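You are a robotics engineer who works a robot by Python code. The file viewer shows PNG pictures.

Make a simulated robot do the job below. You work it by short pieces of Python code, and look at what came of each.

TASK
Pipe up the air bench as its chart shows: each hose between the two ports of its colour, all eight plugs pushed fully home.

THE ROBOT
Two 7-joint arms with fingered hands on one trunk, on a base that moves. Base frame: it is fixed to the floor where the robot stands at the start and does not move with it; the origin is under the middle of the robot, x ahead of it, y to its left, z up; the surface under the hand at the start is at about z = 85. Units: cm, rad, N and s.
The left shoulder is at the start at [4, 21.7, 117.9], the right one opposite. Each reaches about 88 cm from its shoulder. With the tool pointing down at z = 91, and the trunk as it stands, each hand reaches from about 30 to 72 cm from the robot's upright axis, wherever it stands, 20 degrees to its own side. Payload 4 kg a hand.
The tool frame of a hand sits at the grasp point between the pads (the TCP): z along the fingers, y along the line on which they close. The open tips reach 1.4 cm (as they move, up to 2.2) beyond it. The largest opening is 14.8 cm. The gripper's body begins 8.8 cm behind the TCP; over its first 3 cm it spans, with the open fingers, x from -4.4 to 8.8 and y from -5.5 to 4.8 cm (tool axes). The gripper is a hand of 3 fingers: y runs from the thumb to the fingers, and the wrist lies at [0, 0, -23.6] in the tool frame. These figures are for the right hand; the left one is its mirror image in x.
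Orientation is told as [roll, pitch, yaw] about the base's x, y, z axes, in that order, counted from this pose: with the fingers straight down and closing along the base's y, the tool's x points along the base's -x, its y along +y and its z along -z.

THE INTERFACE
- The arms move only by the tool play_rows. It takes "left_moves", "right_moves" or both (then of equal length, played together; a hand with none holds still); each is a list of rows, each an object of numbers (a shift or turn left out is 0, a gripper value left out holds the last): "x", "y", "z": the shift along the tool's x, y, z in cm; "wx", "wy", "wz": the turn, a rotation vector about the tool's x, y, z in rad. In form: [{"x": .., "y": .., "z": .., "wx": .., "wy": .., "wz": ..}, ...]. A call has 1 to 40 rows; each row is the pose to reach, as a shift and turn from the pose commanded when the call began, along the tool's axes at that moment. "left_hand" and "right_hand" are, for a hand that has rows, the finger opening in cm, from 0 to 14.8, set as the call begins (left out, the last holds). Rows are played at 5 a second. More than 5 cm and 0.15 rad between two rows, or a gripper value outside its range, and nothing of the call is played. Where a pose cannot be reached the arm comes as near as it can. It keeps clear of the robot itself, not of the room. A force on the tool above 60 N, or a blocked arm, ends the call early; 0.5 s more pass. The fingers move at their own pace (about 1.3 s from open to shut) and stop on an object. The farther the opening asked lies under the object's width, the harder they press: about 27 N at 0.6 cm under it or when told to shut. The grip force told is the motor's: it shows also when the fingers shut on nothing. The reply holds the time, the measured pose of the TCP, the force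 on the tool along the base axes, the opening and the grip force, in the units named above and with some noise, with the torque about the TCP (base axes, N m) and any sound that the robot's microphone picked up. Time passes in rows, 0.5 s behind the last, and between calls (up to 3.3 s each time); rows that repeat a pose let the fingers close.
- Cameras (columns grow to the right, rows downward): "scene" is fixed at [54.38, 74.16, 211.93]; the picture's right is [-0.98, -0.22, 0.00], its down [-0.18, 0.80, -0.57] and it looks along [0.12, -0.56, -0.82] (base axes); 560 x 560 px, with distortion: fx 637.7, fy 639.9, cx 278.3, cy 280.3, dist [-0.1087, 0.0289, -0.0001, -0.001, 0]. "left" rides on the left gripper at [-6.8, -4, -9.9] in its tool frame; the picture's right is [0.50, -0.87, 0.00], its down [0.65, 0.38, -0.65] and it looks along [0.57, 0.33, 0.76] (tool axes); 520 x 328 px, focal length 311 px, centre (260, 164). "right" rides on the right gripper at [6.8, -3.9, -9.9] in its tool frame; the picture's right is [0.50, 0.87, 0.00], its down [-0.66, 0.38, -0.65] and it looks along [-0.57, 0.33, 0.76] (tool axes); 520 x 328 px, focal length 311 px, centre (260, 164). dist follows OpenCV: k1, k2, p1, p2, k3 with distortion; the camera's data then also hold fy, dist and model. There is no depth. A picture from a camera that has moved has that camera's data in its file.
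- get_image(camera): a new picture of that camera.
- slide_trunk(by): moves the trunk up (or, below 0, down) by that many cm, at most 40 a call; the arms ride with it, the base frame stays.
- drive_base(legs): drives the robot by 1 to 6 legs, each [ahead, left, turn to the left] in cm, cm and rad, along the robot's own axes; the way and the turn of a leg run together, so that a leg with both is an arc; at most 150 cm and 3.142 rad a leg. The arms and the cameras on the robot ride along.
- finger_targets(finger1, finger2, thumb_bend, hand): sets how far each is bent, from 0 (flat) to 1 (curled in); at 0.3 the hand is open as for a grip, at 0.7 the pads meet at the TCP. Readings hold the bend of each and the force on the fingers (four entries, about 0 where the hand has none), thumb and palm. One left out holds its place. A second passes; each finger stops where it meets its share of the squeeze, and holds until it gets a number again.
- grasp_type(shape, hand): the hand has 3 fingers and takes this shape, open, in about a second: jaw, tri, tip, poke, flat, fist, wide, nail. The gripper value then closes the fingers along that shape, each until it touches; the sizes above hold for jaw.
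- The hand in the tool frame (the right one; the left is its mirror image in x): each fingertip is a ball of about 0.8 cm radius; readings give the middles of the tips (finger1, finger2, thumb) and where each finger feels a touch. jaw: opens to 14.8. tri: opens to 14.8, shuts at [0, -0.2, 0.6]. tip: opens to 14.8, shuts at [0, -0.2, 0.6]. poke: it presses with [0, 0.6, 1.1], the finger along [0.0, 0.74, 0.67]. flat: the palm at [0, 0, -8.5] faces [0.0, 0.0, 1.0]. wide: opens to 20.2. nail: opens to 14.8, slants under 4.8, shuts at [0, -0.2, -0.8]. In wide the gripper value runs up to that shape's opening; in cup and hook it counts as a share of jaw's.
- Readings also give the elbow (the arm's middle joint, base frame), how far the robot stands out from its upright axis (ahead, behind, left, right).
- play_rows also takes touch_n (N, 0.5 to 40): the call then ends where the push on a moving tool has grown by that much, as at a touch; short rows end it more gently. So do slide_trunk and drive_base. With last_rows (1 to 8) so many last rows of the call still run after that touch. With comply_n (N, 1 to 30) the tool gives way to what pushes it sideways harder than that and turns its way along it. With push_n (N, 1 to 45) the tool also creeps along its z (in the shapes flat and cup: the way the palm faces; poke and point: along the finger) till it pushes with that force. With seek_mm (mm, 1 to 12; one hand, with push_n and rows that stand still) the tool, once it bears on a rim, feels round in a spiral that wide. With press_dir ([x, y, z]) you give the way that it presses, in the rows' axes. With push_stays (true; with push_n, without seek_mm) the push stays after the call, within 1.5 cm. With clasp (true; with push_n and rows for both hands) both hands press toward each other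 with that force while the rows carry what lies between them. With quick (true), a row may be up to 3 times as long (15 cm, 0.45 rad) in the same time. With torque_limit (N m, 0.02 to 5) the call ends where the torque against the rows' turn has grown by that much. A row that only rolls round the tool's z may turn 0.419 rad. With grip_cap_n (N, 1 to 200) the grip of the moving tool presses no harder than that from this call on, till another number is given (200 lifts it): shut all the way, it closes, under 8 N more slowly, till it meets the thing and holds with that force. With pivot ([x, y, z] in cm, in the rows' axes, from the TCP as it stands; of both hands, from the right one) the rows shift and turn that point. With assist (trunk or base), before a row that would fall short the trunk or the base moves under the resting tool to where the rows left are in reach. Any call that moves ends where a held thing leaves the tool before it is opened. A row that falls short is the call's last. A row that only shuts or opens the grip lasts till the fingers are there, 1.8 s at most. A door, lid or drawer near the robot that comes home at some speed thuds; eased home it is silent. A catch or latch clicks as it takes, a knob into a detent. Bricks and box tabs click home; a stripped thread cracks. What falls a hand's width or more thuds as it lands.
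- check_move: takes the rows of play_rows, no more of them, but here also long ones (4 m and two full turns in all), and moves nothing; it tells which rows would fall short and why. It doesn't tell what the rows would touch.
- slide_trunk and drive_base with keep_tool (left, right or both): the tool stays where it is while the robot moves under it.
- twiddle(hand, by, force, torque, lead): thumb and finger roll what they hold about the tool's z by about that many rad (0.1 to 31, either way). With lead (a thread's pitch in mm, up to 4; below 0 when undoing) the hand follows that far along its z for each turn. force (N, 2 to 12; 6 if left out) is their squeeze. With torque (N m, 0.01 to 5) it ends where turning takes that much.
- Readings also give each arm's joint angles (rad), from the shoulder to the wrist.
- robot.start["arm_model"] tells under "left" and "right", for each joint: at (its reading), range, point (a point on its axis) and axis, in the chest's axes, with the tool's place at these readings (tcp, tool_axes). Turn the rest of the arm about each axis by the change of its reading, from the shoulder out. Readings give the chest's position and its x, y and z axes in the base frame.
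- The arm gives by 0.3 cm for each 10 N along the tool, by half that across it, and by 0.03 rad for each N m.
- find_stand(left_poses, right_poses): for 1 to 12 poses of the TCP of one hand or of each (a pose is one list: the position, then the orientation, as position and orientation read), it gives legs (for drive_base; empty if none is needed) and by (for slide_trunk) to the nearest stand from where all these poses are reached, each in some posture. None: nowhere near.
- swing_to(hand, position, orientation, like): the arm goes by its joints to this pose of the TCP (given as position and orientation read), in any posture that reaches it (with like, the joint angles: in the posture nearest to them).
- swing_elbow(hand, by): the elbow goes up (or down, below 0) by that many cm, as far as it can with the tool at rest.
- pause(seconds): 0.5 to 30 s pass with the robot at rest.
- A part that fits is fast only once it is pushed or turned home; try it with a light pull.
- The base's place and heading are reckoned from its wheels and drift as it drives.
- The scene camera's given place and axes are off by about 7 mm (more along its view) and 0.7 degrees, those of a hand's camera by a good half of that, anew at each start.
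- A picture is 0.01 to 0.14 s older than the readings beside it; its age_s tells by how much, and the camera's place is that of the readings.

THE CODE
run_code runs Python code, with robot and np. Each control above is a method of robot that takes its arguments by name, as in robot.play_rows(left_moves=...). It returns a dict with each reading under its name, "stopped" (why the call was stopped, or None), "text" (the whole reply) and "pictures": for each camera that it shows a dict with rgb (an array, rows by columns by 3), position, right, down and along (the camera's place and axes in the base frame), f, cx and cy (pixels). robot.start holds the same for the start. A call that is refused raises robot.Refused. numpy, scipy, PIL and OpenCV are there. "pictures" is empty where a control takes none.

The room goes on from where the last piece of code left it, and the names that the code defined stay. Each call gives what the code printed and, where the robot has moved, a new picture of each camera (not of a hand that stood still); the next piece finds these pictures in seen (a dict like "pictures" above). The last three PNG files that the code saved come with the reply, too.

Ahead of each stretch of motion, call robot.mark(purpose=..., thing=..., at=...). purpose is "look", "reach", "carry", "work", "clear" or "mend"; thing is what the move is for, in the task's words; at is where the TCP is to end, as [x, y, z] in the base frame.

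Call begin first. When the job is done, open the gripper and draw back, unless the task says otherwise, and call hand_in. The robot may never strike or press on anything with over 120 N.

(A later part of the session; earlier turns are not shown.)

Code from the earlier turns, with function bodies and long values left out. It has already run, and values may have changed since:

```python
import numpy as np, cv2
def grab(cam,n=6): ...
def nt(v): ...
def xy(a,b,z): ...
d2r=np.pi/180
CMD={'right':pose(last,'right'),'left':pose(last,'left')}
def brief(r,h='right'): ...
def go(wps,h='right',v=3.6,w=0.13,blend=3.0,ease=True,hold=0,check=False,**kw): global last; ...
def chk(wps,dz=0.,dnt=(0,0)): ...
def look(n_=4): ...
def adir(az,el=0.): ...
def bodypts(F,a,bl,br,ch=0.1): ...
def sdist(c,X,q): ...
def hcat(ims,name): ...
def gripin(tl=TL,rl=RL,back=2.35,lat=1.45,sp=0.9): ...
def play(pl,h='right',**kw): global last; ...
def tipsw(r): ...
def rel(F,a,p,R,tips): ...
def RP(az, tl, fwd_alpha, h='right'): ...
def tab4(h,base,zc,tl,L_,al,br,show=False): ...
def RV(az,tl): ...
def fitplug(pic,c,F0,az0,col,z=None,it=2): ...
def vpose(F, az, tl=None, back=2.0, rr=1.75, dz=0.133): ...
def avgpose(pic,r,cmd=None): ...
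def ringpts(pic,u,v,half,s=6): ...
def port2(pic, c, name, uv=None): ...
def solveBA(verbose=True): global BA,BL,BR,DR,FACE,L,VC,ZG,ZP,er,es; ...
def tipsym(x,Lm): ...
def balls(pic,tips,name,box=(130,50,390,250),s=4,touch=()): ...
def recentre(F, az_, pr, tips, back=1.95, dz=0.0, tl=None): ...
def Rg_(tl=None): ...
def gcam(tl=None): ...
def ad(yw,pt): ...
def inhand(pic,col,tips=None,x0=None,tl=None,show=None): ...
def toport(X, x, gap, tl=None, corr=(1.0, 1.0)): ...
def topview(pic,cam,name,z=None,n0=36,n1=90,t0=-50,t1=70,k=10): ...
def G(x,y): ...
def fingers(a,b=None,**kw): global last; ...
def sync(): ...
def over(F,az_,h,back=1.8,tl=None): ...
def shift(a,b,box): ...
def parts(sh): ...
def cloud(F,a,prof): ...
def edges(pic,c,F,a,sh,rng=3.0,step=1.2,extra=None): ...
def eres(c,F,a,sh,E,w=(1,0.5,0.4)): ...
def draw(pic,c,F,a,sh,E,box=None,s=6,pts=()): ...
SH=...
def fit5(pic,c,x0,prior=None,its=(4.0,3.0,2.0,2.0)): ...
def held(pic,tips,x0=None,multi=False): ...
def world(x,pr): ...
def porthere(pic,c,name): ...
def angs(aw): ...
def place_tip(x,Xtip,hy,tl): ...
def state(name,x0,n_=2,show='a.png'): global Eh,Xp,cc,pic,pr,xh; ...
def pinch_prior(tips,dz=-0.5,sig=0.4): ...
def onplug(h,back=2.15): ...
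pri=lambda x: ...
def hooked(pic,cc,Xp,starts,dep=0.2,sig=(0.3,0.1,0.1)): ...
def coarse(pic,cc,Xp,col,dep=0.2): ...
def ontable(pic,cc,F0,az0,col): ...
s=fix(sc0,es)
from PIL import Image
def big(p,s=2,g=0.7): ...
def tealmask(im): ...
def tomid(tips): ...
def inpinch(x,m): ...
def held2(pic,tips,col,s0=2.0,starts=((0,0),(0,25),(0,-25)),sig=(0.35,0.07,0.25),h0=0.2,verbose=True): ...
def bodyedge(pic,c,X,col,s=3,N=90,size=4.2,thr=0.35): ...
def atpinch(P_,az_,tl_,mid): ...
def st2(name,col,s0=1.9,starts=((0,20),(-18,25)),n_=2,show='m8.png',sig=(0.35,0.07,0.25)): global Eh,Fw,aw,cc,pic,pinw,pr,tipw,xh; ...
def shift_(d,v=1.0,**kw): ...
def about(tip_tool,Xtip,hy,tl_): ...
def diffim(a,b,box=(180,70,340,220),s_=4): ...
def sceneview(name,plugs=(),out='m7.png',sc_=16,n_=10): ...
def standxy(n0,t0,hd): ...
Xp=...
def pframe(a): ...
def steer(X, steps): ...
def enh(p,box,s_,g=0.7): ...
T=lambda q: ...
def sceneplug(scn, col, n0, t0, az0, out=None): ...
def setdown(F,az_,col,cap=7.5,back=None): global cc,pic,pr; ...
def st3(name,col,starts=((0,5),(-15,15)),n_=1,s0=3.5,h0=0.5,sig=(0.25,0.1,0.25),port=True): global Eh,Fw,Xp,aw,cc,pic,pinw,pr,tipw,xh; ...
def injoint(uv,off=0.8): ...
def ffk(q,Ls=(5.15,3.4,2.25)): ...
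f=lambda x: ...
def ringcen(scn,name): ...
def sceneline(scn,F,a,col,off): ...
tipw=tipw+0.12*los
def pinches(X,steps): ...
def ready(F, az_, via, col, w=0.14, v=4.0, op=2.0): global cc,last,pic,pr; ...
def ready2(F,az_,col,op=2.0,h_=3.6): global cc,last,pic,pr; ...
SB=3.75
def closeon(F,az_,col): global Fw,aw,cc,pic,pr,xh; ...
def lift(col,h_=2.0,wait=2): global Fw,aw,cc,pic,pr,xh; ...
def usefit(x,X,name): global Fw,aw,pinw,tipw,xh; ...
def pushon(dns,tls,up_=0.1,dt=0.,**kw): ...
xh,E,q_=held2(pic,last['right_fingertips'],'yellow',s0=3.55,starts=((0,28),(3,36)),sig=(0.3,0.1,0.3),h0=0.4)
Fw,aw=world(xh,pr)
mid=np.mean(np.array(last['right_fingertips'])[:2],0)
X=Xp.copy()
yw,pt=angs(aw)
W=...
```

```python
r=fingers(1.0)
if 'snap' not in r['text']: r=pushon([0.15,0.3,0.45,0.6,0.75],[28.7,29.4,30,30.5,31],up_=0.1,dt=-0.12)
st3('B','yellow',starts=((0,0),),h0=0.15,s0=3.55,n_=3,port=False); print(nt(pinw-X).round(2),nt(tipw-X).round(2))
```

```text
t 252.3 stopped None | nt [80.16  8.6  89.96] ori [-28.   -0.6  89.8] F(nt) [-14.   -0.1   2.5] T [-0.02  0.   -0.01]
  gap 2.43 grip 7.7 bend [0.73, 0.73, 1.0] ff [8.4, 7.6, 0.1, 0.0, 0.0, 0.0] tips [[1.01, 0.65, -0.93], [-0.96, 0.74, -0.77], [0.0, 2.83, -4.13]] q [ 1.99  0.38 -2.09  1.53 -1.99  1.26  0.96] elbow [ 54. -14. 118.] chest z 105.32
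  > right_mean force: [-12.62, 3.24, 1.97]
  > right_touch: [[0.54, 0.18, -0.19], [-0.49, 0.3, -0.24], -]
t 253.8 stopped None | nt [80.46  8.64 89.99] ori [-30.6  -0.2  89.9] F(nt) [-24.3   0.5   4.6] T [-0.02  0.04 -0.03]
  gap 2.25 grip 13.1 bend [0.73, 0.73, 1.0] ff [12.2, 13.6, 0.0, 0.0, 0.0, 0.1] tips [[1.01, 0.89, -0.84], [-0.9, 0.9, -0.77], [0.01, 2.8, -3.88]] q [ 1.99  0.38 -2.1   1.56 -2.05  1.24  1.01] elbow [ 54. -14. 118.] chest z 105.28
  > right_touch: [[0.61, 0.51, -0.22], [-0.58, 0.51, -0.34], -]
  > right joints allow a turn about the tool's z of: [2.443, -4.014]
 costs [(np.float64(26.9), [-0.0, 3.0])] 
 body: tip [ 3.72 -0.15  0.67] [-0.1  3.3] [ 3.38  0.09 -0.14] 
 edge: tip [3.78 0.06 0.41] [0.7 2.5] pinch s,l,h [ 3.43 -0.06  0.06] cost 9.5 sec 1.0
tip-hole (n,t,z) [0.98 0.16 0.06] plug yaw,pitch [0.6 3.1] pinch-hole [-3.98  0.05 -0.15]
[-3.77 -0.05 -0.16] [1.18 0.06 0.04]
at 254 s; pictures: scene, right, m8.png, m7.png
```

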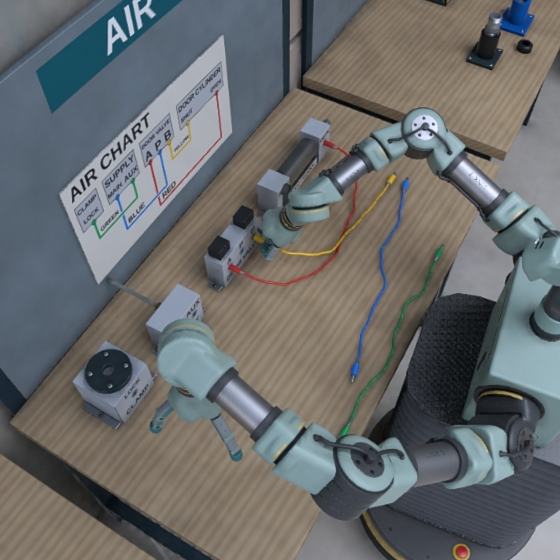

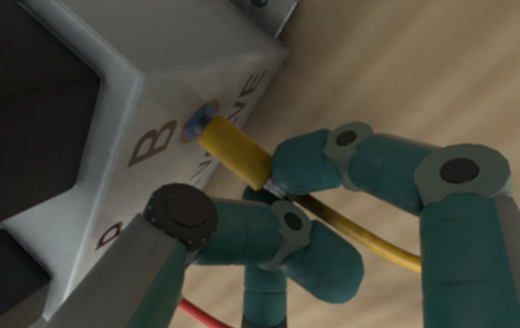

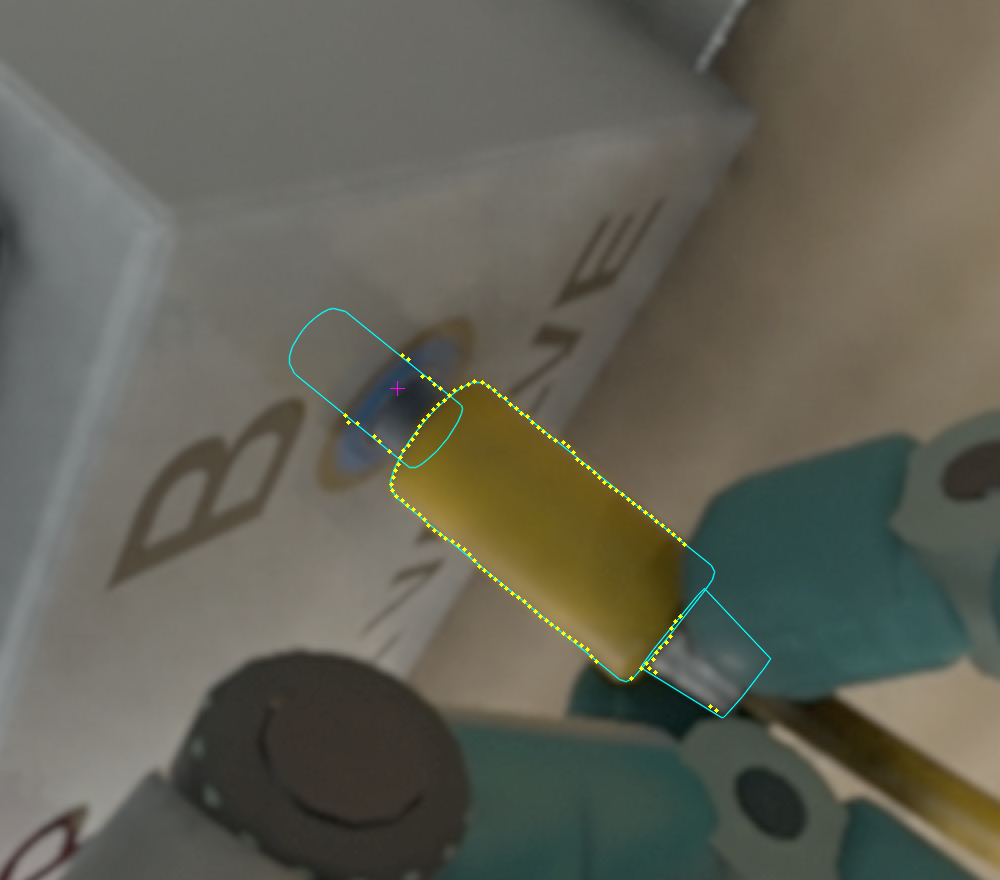

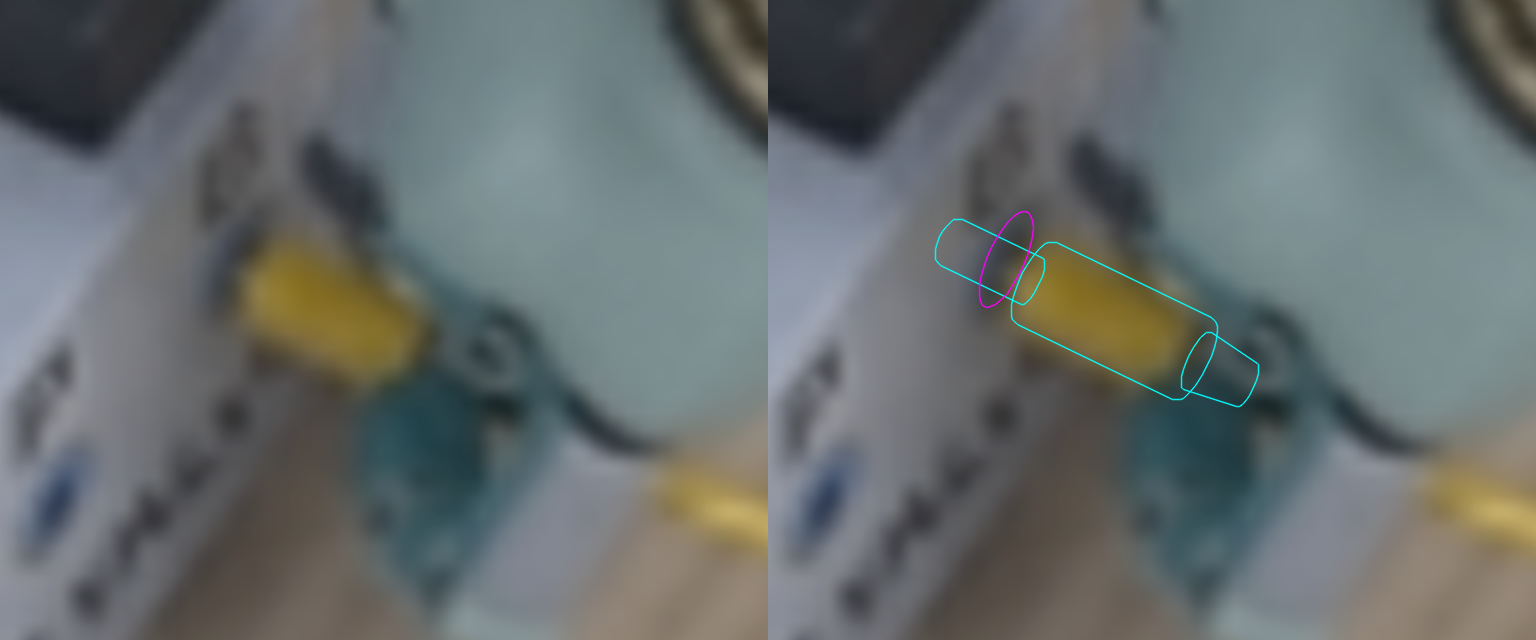

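```python
p0,Rc=CMD['right']
r=play([(p0+xy(a,0,c_),Rc) for a,c_ in ((0.04,0.12),(0.1,0.24),(0.2,0.33),(0.32,0.39),(0.44,0.43))])
st3('B','yellow',starts=((0,0),),h0=0.15,s0=3.45,n_=3,port=False); print(nt(pinw-X).round(2),nt(tipw-X).round(2))
```

```text
t 255.2 stopped None | nt [81.05  8.6  90.36] ori [-30.5  -0.3  89.6] F(nt) [-23.4  -1.2   1.9] T [-0.03  0.09  0.03]
  gap 2.42 grip 13.4 bend [0.72, 0.72, 1.0] ff [12.2, 14.0, 0.1, 0.0, 0.1, 0.1] tips [[1.0, 1.03, -0.78], [-0.9, 1.02, -0.79], [-0.08, 2.8, -4.12]] q [ 1.99  0.37 -2.1   1.53 -2.03  1.24  0.99] elbow [ 55. -14. 118.] chest z 105.27
  > right_touch: [[0.56, 0.67, -0.24], [-0.56, 0.69, -0.3], -]
  > right joints allow a turn about the tool's z of: [2.443, -4.014]
  > heard: snap
 costs [(np.float64(23.4), [-1.0, 2.0])] 
 body: tip [ 3.6  -0.2   0.42] [-0.8  2. ] [ 3.36  0.08 -0.09] 
 edge: tip [3.68 0.06 0.12] [0.5 1. ] pinch s,l,h [ 3.43 -0.06  0.13] cost 6.3 sec 0.6
tip-hole (n,t,z) [1.4  0.1  0.14] plug yaw,pitch [0.1 1.5] pinch-hole [-3.56  0.03  0.14]
[-3.36 -0.07  0.12] [1.6  0.   0.12]
at 255 s; pictures: scene, right, m8.png, m7.png
```

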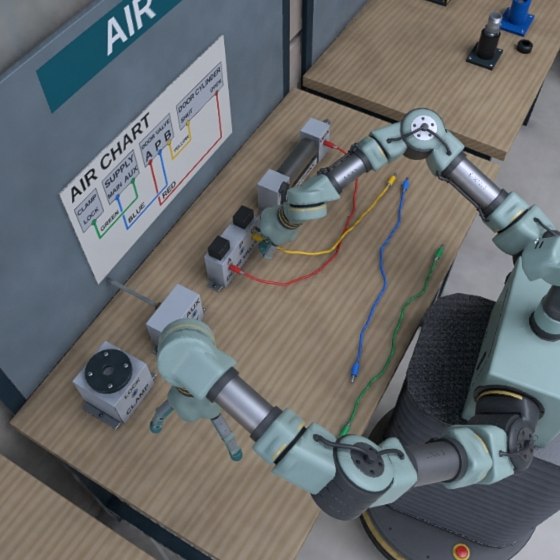

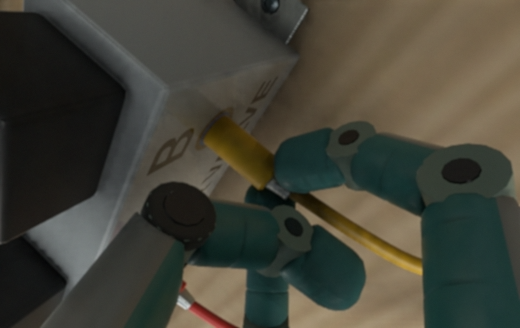

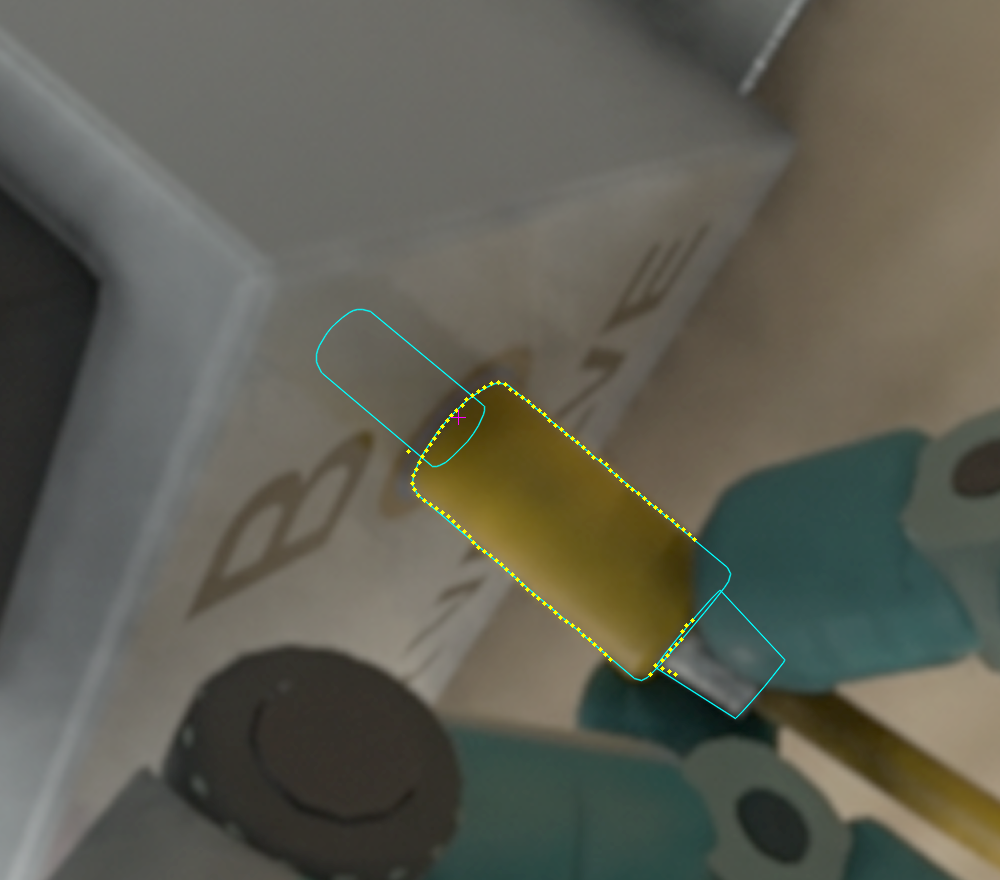

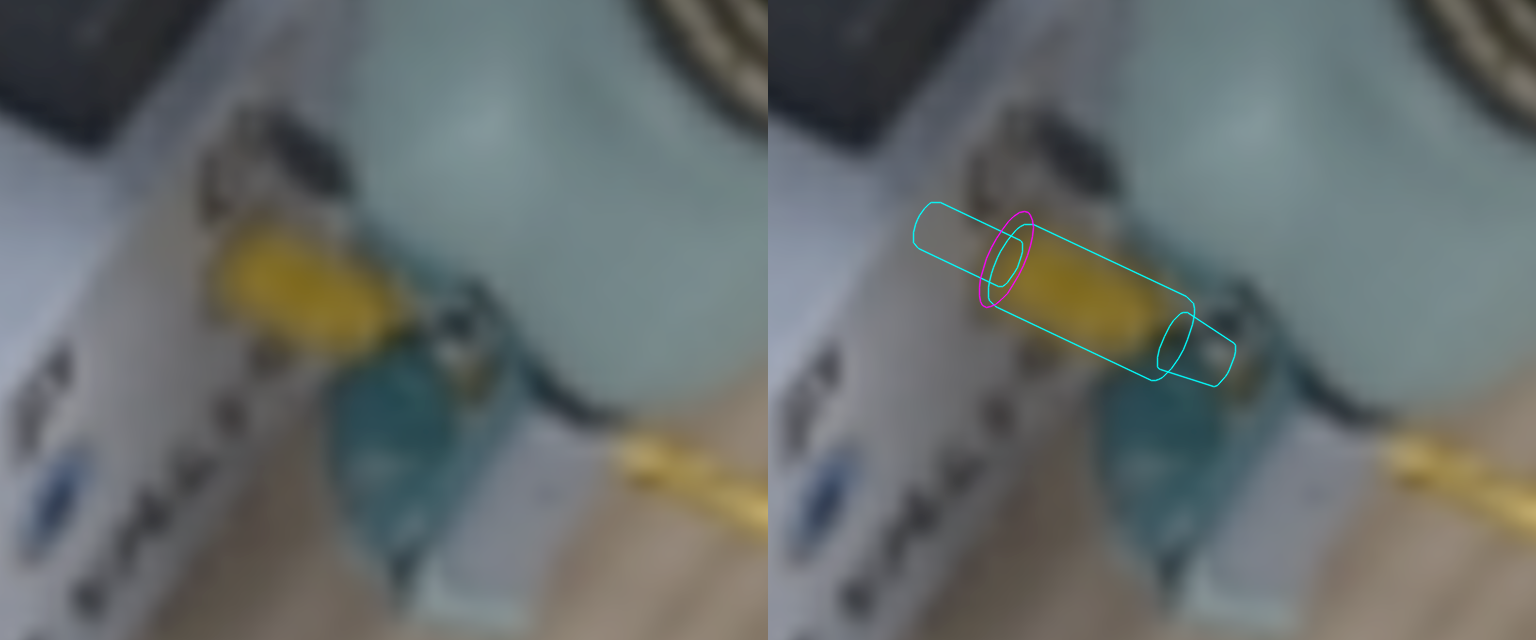

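```python
robot.mark(purpose='clear',thing='yellow hose plug in VALVE B',at=list(np.round(xy(76,8,95),1)))
p0,Rc=CMD['right']
r=play([(p0+xy(-a,0,-0.15*a),Rc) for a in (0.4,0.9,1.4,1.8,2.0)]); sync()
r=fingers(0.6); sync()
scn,_=grab('scene',10); topview(scn,s,'m6.png'); topview(scn,s,'m7.png',n0=50,n1=86,t0=-46,t1=10,k=20)
pic,pr,cc=look(3); Image.fromarray(pic['rgb']).resize((1040,656),Image.LANCZOS).save('m8.png')
```

```text
t 257.2 stopped None | nt [79.96  8.34 89.99] ori [-31.   -0.2  89.4] F(nt) [-0.1 -0.6  1.5] T [-0.03  0.01 -0.02]
  gap 2.8 grip 3.8 bend [0.74, 0.73, 1.0] ff [4.0, 3.3, 0.0, 0.1, 0.0, 0.1] tips [[0.73, 0.13, -0.62], [-1.01, 0.16, -0.58], [0.02, 2.82, -3.84]] q [ 2.01  0.39 -2.1   1.61 -2.08  1.25  1.06] elbow [ 54. -15. 118.] chest z 105.23
  > right_touch: [[0.42, -0.4, 0.14], [-0.82, -0.44, 0.13], -]
  > right joints allow a turn about the tool's z of: [2.443, -4.189]
t 258.7 stopped None | nt [79.97  8.52 89.88] ori [-31.   -0.2  89.5] F(nt) [ 0.9  0.7 -0.2] T [ 0.03 -0.01 -0.02]
  gap 3.71 grip 0.0 bend [0.6, 0.6, 1.0] ff [0.0, 0.0, 0.0, 0.0, 0.0, 0.0] tips [[2.41, 1.33, 0.58], [-2.3, 1.33, 0.6], [0.02, 2.82, -3.84]] q [ 2.01  0.39 -2.1   1.61 -2.08  1.25  1.07] elbow [ 54. -15. 118.] chest z 105.23
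  > right_mean force: [-0.21, -0.33, 0.64]
at 259 s; pictures: scene, right, m6.png, m7.png, m8.png
```

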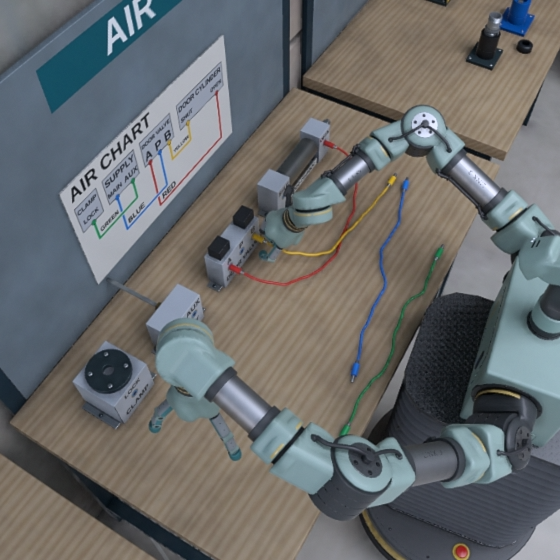

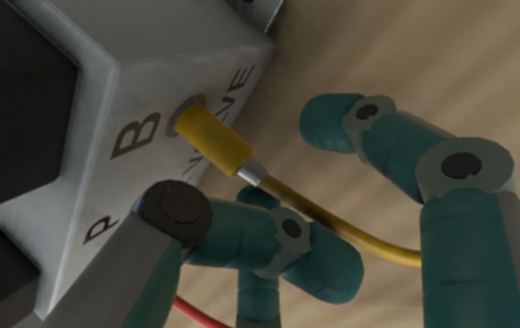

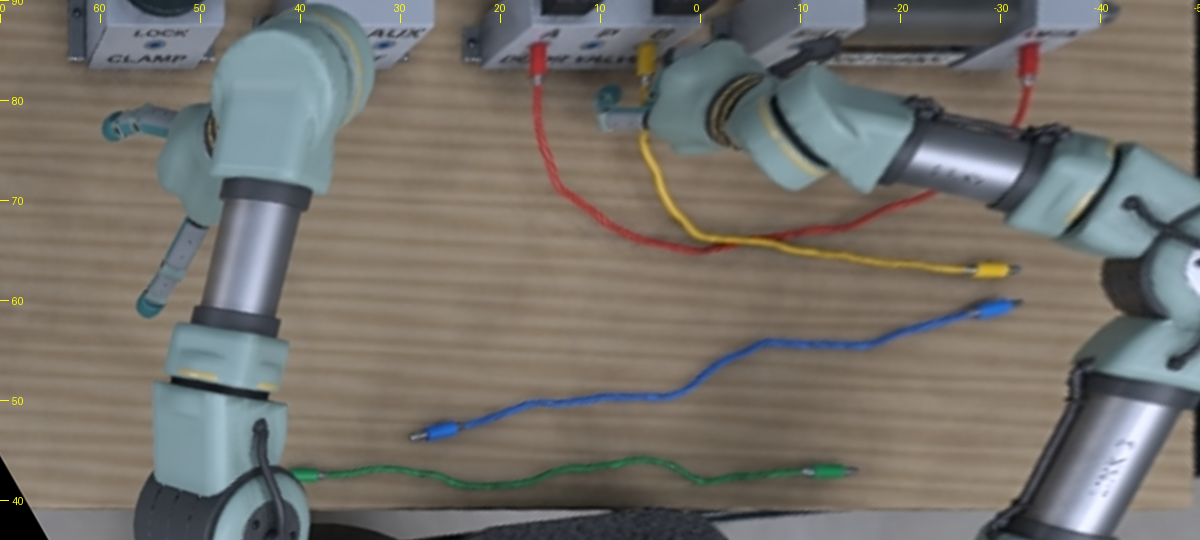

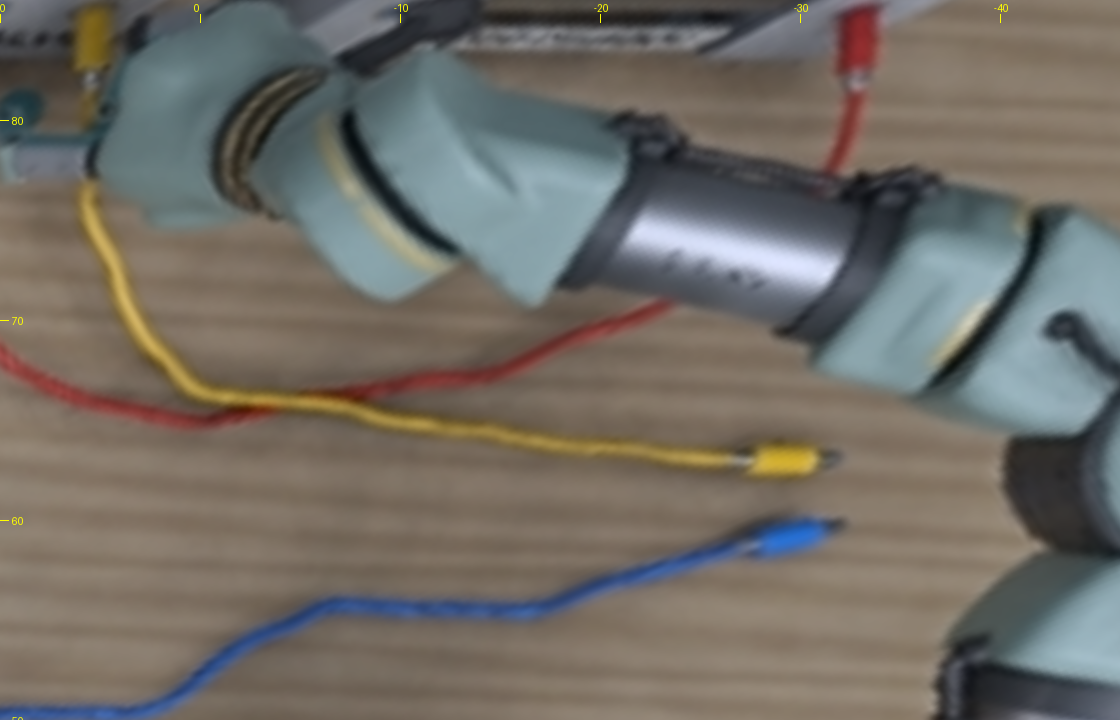

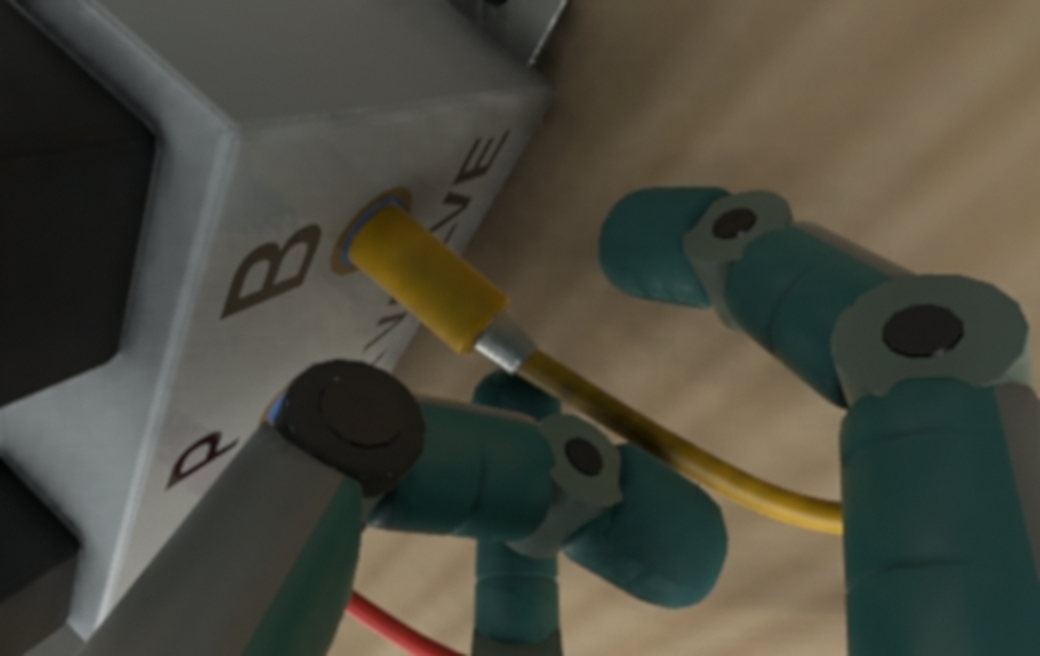

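```python
F,az=sceneplug(scn,'yellow',63.0,-29.2,-90*d2r); print(nt(F))
TP=8*d2r
p0,Rc=CMD['right']
ex=[(p0+xy(-1.5,0,1.0),Rc),(p0+xy(-4.0,-1.5,5.0),RV(-6*d2r,26*d2r)),(xy(68,-12,95.5),RV(-50*d2r,16*d2r))]
W=ex+[over(F,az,6.0,SB,TP),over(F,az,0,SB,TP)]
print(chk(W))
mid=np.array([0.0,0.4,-1.2])
print(chk(W+[atpinch((72,-20,90.9),-45,8,mid),atpinch((77,-6.3,90.9),0,8,mid)]))
```

```text
yellow centre [ 62.91 -28.95  85.68] az -91.0
[ 62.889 -30.4    85.684]
every row is in reach
every row is in reach
at 259 s; pictures: scene
```

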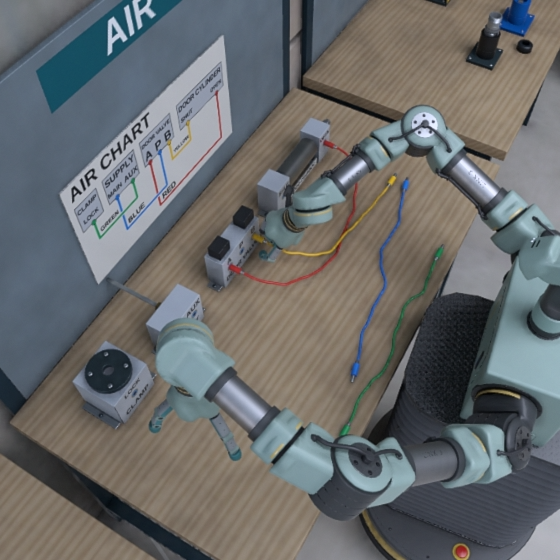

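```python
robot.mark(purpose='reach',thing='yellow hose plug for CYLINDER SHUT',at=list(np.round(over(F,az,0,SB,TP)[0],1)))
o_=ready(F,az,ex,'yellow')
if o_: F,az=o_
Image.fromarray(pic['rgb']).resize((1040,656),Image.LANCZOS).save('m8.png')
```

```text
t 263.1 stopped None | nt [ 62.84 -27.67  91.24] ori [-7.8 -0.1 -0.9] F(nt) [-0.5 -0.8  0. ] T [ 0.   -0.01  0.02]
  gap 3.64 grip 0.0 bend [0.6, 0.6, 0.99] ff [0.1, 0.0, 0.0, 0.1, 0.1, 0.0] tips [[2.41, 1.33, 0.58], [-2.3, 1.33, 0.6], [-0.05, 2.85, -3.78]] q [ 2.28  1.18 -2.2   1.76 -2.09  2.    1.54] elbow [ 38. -38. 114.] chest z 105.32
  > right joints allow a turn about the tool's z of: [1.571, -4.538]
t 266.3 stopped None | nt [ 62.8  -27.71  88.87] ori [-7.8 -0.1 -0.9] F(nt) [-0.5 -0.5  0.1] T [-0.02  0.    0.02]
  gap 2.59 grip 6.1 bend [0.7, 0.7, 0.55] ff [0.1, 0.0, 0.0, 0.0, 0.0, 0.0] tips [[1.56, 0.86, -0.75], [-1.59, 0.91, -0.78], [0.01, -2.38, -0.88]] q [ 2.22  1.19 -2.19  1.78 -2.1   1.94  1.59] elbow [ 38. -38. 114.] chest z 105.32
  > right joints allow a turn about the tool's z of: [1.571, -4.538]
t 267.4 stopped None | nt [ 62.8  -27.71  88.88] ori [-7.8 -0.1 -0.9] F(nt) [ 0.  -1.   0.3] T [-0.02 -0.01  0.  ]
  gap 1.62 grip 0.0 bend [0.73, 0.73, 0.96] ff [0.1, 0.0, 0.0, 0.0, 0.0, 0.0] tips [[1.07, 0.69, -1.04], [-1.05, 0.7, -1.08], [-0.01, 2.51, -3.42]] q [ 2.22  1.19 -2.19  1.78 -2.1   1.94  1.59] elbow [ 38. -38. 114.] chest z 105.32
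  > right_mean force: [-0.06, -0.02, 0.03]
plug front [ 62.86 -30.17  85.68] az -89.9 res 0.37
 edge fit [ 62.88 -30.14  85.69] -89.8 0.11
[[-3.31 -1.12  4.08]
 [-3.29  1.    4.12]
 [-5.42 -0.    6.19]]
at 267 s; pictures: scene, right, m8.png
```

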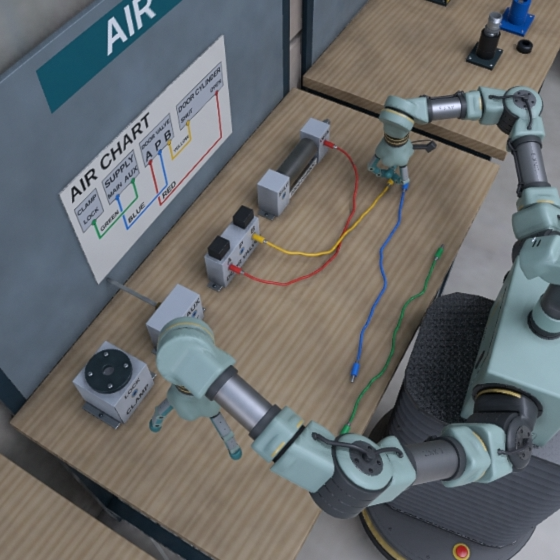

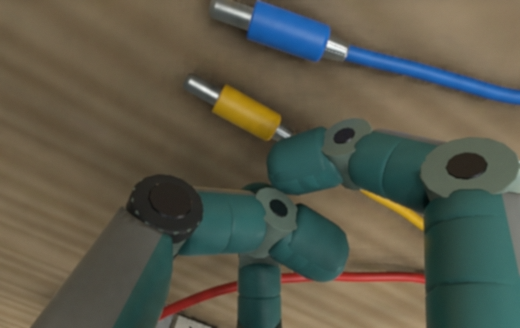

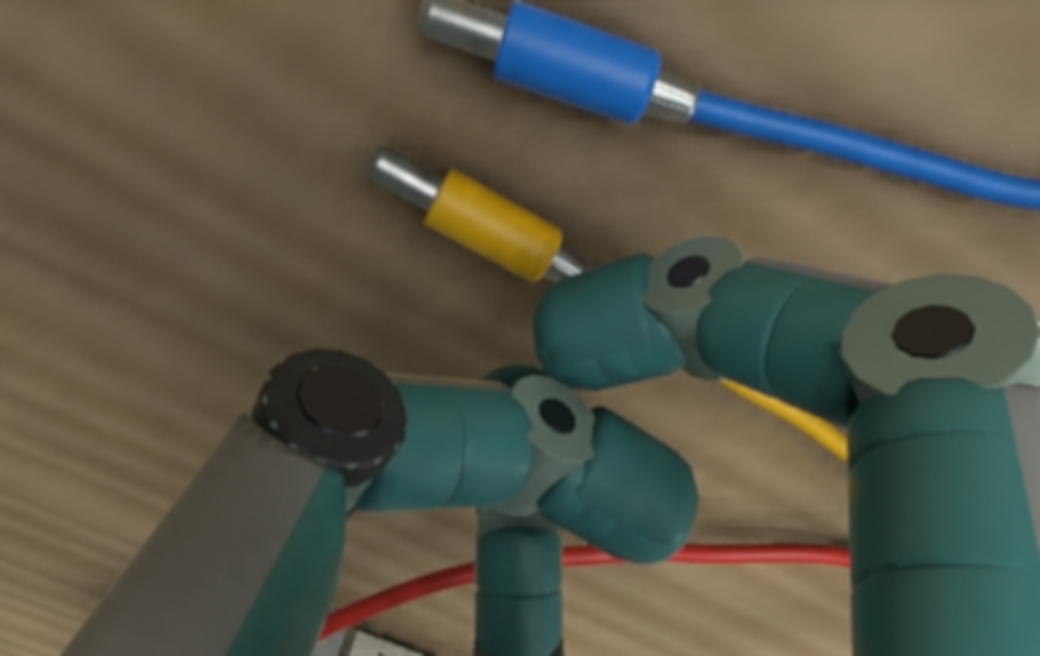

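```python
robot.mark(purpose='mend',thing='finger opening for the yellow hose plug',at=list(np.round(over(F,az,3.8,SB,TP)[0],1)))
CMD['right']=(pr[0],CMD['right'][1]); p0,Rc=CMD['right']; p1,R1=over(F,az,3.8,SB,TP)
r=play([(p0+(p1-p0)*f_,R1) for f_ in (0.3,0.6,0.9,1.0)],right_hand=2.4); print(r['right_shape'])
```

```text
t 268.6 stopped None | nt [ 63.03 -27.51  88.98] ori [-7.7 -0.1  0.2] F(nt) [ 0.1  0.4 -0.2] T [-0.01 -0.03  0.  ]
  gap 2.3 grip 0.1 bend [0.69, 0.69, 0.57] ff [0.0, 0.1, 0.1, 0.1, 0.0, 0.1] tips [[1.74, 1.07, -0.77], [-1.7, 0.99, -0.73], [-0.09, -1.99, -0.75]] q [ 2.22  1.18 -2.19  1.78 -2.09  1.94  1.58] elbow [ 38. -38. 114.] chest z 105.32
  > right joints allow a turn about the tool's z of: [1.571, -4.538]
nail
at 269 s; pictures: scene, right
```

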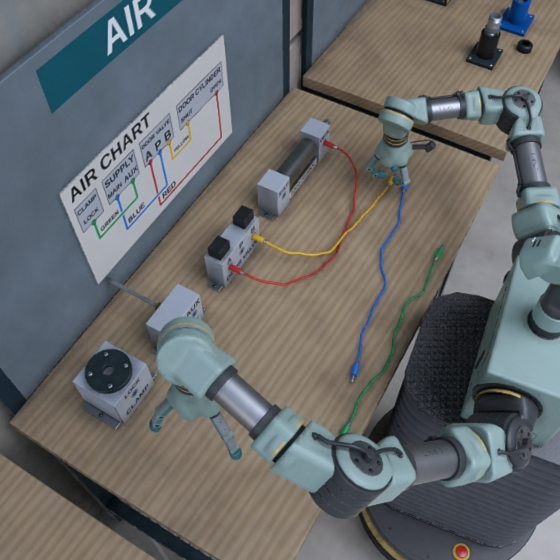

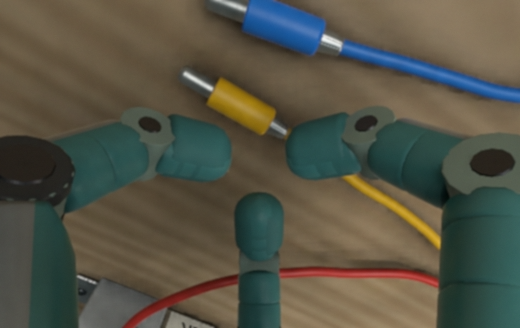

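```python
robot.mark(purpose='reach',thing='yellow hose plug for CYLINDER SHUT',at=list(np.round(over(F,az,0,SB,TP)[0],1)))
last=r=robot.finger_targets(hand='right',thumb_bend=1); brief(r)
pic,pr,cc=look(3); F,az,E=ontable(pic,cc,F,az,'yellow'); F[2]=ZG; print(rel(F,adir(az),*pr,r['right_fingertips']).round(2))
tp=np.array(r['right_fingertips'])
if tp[0,0]-tp[1,0]>2.6:
    F,az,rl=setdown(F,az,'yellow',cap=10)
Image.fromarray(pic['rgb']).resize((1040,656),Image.LANCZOS).save('m8.png')
```

```text
t 269.7 stopped None | nt [ 63.08 -27.53  88.99] ori [-7.7 -0.1  0.2] F(nt) [-0.9 -0.2 -0.2] T [-0.04 -0.   -0.01]
  gap 2.27 grip 0.1 bend [0.69, 0.69, 0.99] ff [0.1, 0.0, 0.0, 0.1, 0.1, 0.0] tips [[1.74, 1.07, -0.77], [-1.7, 0.99, -0.73], [0.05, 2.62, -3.76]] q [ 2.22  1.18 -2.19  1.78 -2.09  1.94  1.58] elbow [ 39. -39. 113.] chest z 105.32
  > right_mean force: [0.05, 0.23, -0.13]
plug front [ 62.98 -30.29  85.68] az -90.0 res 0.27
 edge fit [ 63.01 -30.26  85.66] -89.9 0.12
[[-3.96 -1.69  3.89]
 [-3.88  1.75  3.87]
 [-5.91 -0.01  6.65]]
t 272.6 stopped stopped in row 9 (right hand): the force on the tool changed by as much as was asked; the commanded pose now lies on the row's line, as far along as the tool got | nt [ 63.   -27.52  85.14] ori [-7.7 -0.1  0.2] F(nt) [-0.7  0.6  1.7] T [ 0.01  0.01 -0.01]
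  gap 2.66 grip 0.8 bend [0.69, 0.69, 1.0] ff [1.1, 0.4, 0.0, 0.0, 0.1, 0.0] tips [[1.74, 1.07, -0.77], [-1.76, 1.01, -0.9], [0.02, 2.74, -4.14]] q [ 2.11  1.2  -2.17  1.8  -2.1   1.84  1.65] elbow [ 39. -39. 112.] chest z 105.32
  > right_touch: [[1.36, 1.22, -0.1], [-1.32, 1.2, -0.07], -]
  > right joints allow a turn about the tool's z of: [1.396, -4.712]
  > stopped in row 9 (right hand): the force on the tool changed by as much as was asked; the commanded pose now lies on the row's line, as far along as the tool got
plug front [ 62.92 -30.23  85.68] az -90.1 res 0.2
 edge fit [ 62.96 -30.21  85.69] -90.3 0.16
[[-3.9  -1.75  0.01]
 [-3.89  1.75  0.15]
 [-6.02 -0.05  3.13]]
at 273 s; pictures: scene, right, m8.png
```

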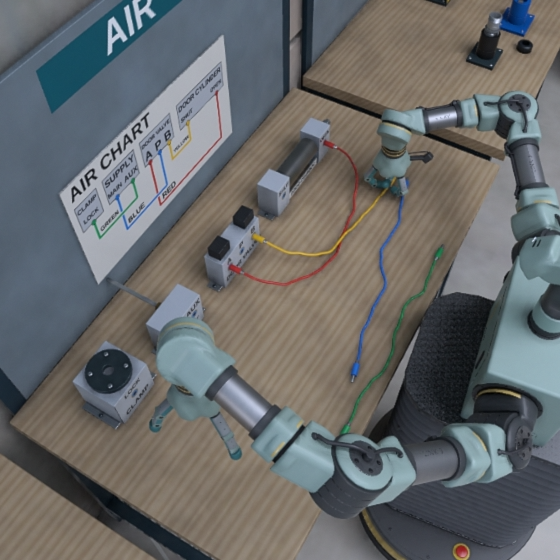

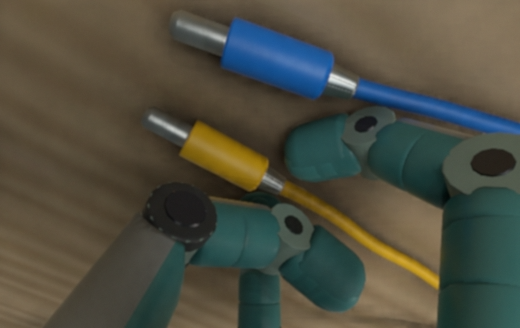

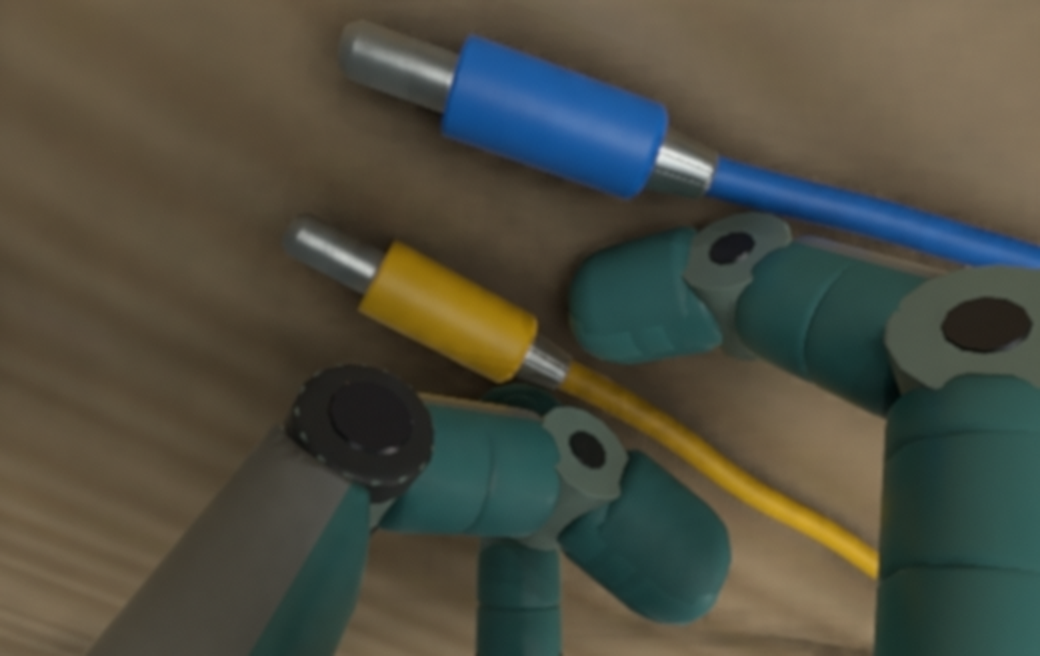

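```python
def close2(col):
    global pic,pr,cc,xh,Fw,aw
    r=fingers(1.0); pic,pr,cc=look(3)
    xh,E,q_=held2(pic,last['right_fingertips'],col,s0=3.55,starts=((0,30-TP/d2r),(3,40-TP/d2r)),sig=(0.3,0.1,0.3),h0=0.4); Fw,aw=world(xh,pr); print(nt(Fw).round(2),angs(aw).round(1))
    draw(pic,cc,Fw,aw,SH,E,box=(110,60,340,240),s=4).save('m8.png')
close2('yellow')
```

```text
t 274.1 stopped None | nt [ 62.95 -27.48  84.99] ori [-7.7 -0.1  0.2] F(nt) [ 0.4  0.7 -0.6] T [ 0.05 -0.02  0.  ]
  gap 2.37 grip 0.0 bend [0.74, 0.73, 1.0] ff [0.0, 0.0, 0.0, 0.1, 0.0, 0.0] tips [[1.03, 0.58, -1.28], [-1.09, 0.62, -1.25], [-0.02, 2.67, -4.34]] q [ 2.11  1.2  -2.17  1.8  -2.1   1.84  1.65] elbow [ 39. -39. 112.] chest z 105.32
  > right_mean force: [0.16, 0.1, 0.69]
 costs [(np.float64(48.3), [-1.0, 23.0]), (np.float64(48.7), [-2.0, 23.0])] 
 body: tip [ 3.6  -0.3   2.66] [-1.3 23.3] [3.58 0.22 0.17] 
 edge: tip [3.67 0.   2.29] [-0.6 22.5] pinch s,l,h [ 3.5  -0.03  0.46] cost 11.2 sec 0.92
[ 62.95 -30.19  85.74] [-90.4   0.3]
at 274 s; pictures: scene, m8.png
```

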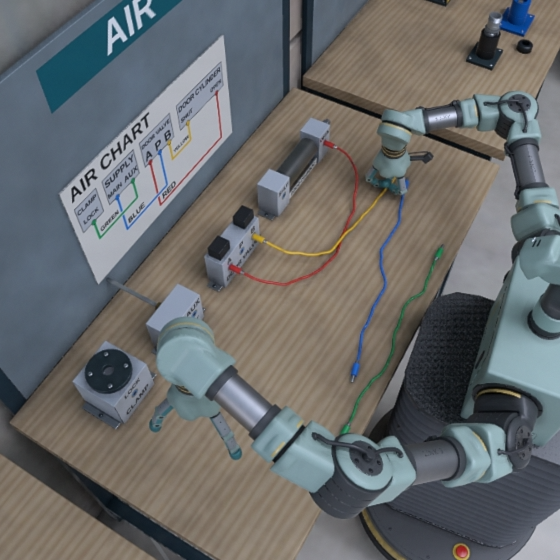

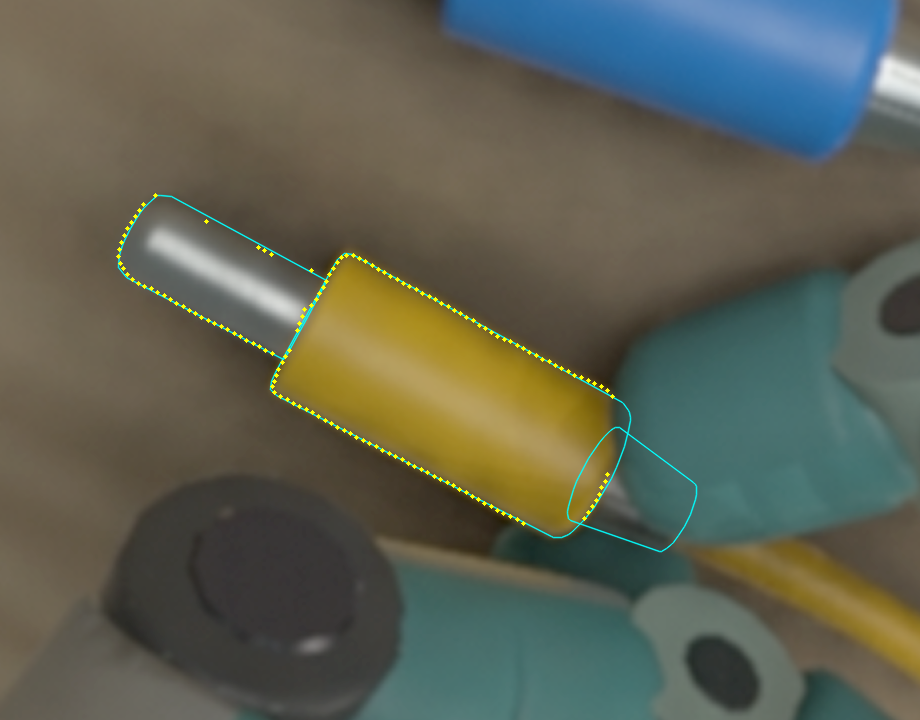

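```python
r=robot.get_image(camera='right'); print(r.get('right_fingertips'),r.get('right_finger forces'),r.get('right_touch'))
if max(r.get('right_finger forces',[0,0])[:2])<0.8: close2('yellow')
else: last=r
```

```text
None None None
t 275.3 stopped None | nt [ 62.94 -27.47  85.  ] ori [-7.7 -0.1  0.2] F(nt) [ 0.5  0.4 -0.7] T [-0.01 -0.01  0.04]
  gap 2.51 grip 2.5 bend [0.75, 0.75, 1.0] ff [3.0, 3.0, 0.0, 0.0, 0.1, 0.1] tips [[0.77, 0.25, -1.08], [-0.91, 0.38, -1.2], [0.02, 2.75, -4.2]] q [ 2.11  1.2  -2.17  1.8  -2.1   1.84  1.65] elbow [ 39. -39. 112.] chest z 105.32
  > right_mean force: [0.17, 0.37, 0.51]
  > right_touch: [[0.62, -0.43, -0.37], [-0.72, -0.46, -0.48], -]
 costs [(np.float64(29.8), [-0.0, 26.0]), (np.float64(29.8), [-0.0, 26.0])] 
 body: tip [ 3.92 -0.17  2.84] [-0.4 25.8] [3.64 0.2  0.26] 
 edge: tip [3.97 0.02 2.65] [-0.2 25.4] pinch s,l,h [3.6  0.03 0.43] cost 12.7 sec 0.99
[ 62.95 -30.6   85.88] [-90.    3.2]
at 275 s; pictures: scene, m8.png
```

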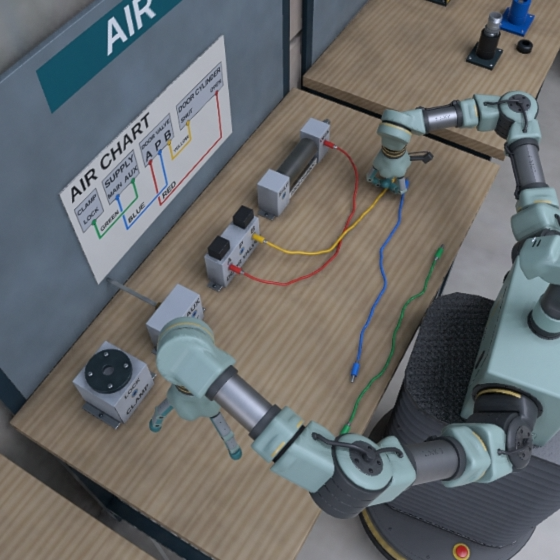

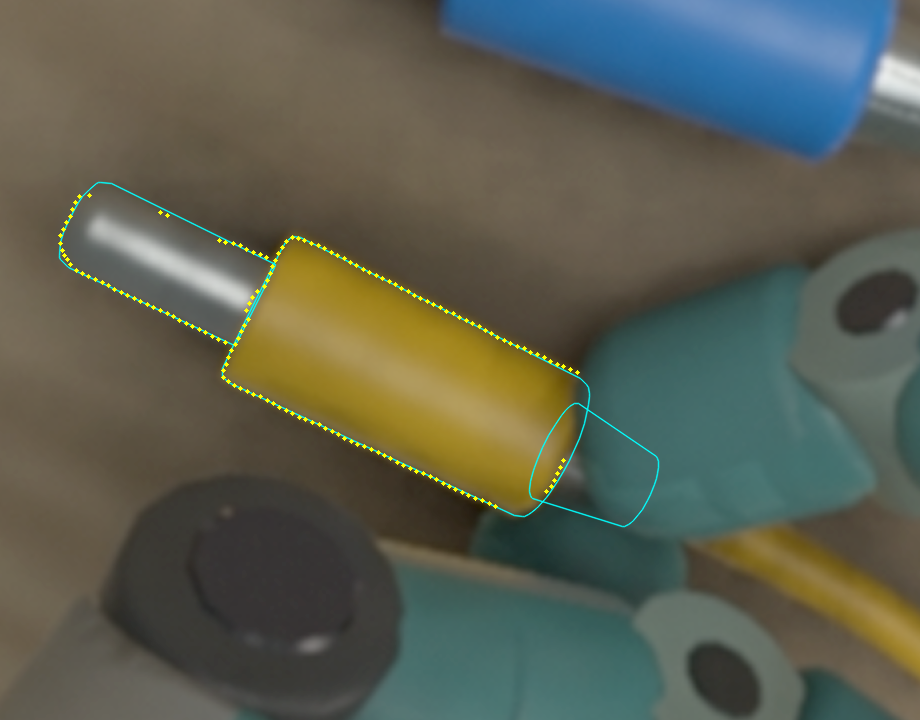

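```python
sync(); mid=np.mean(np.array(last['right_fingertips'])[:2],0); CMD['right']=(pr[0],CMD['right'][1]); P0=nt(pr[0]+pr[1]@mid); print(P0)
robot.mark(purpose='carry',thing='yellow hose plug to CYLINDER SHUT',at=list(np.round(atpinch((77.0,-6.29,90.4),0,8,mid)[0],1)))
W=[atpinch(P0+[0.1,0.1,2.0],-90,8,mid),atpinch((66,-25,90.4),-74,8,mid),atpinch((71.5,-19,90.9),-44,8,mid),atpinch((75.3,-12,90.8),-17,8,mid),atpinch((77.0,-6.29,90.4),0,8,mid)]
print(chk(W))
r=go(W,v=2.4,w=0.125,blend=1.3)
st3('SHUT','yellow',starts=((-2,27),(-12,35)),h0=0.45,s0=3.6,n_=3)
```

```text
[ 62.986 -26.982  86.107]
every row is in reach
t 279.1 stopped None | nt [77.44 -6.4  89.34] ori [-8.1  0.1 90.2] F(nt) [-0.5 -0.5 -0.2] T [0.02 0.02 0.02]
  gap 2.48 grip 1.5 bend [0.75, 0.75, 1.0] ff [1.3, 1.6, 0.1, 0.1, 0.0, 0.0] tips [[0.77, 0.25, -1.08], [-0.86, 0.33, -1.17], [-0.05, 2.83, -4.16]] q [ 1.97  0.65 -2.03  1.4  -1.79  1.58  0.32] elbow [ 52. -24. 116.] chest z 105.06
  > right_touch: [[0.42, -0.39, -0.42], [-0.61, -0.39, -0.67], -]
  > right joints allow a turn about the tool's z of: [2.793, -3.316]
 costs [(np.float64(16.4), [2.0, 28.0]), (np.float64(17.6), [2.0, 28.0])] 
 body: tip [3.86 0.22 2.78] [ 2.2 27.8] [3.51 0.01 0.45] 
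 edge: tip [3.76 0.06 3.01] [-0.6 32.1] pinch s,l,h [ 3.51 -0.06  0.58] cost 12.9 sec 0.88
SHUT seen [83.15 -6.17 90.43] map [83.29 -6.29 90.39] ring 0.81
tip-hole (n,t,z) [-1.04 -0.1   0.3 ] plug yaw,pitch [-0.3 10.3] pinch-hole [-6.1  -0.13 -0.03]
at 279 s; pictures: scene, right, m8.png, m7.png
```

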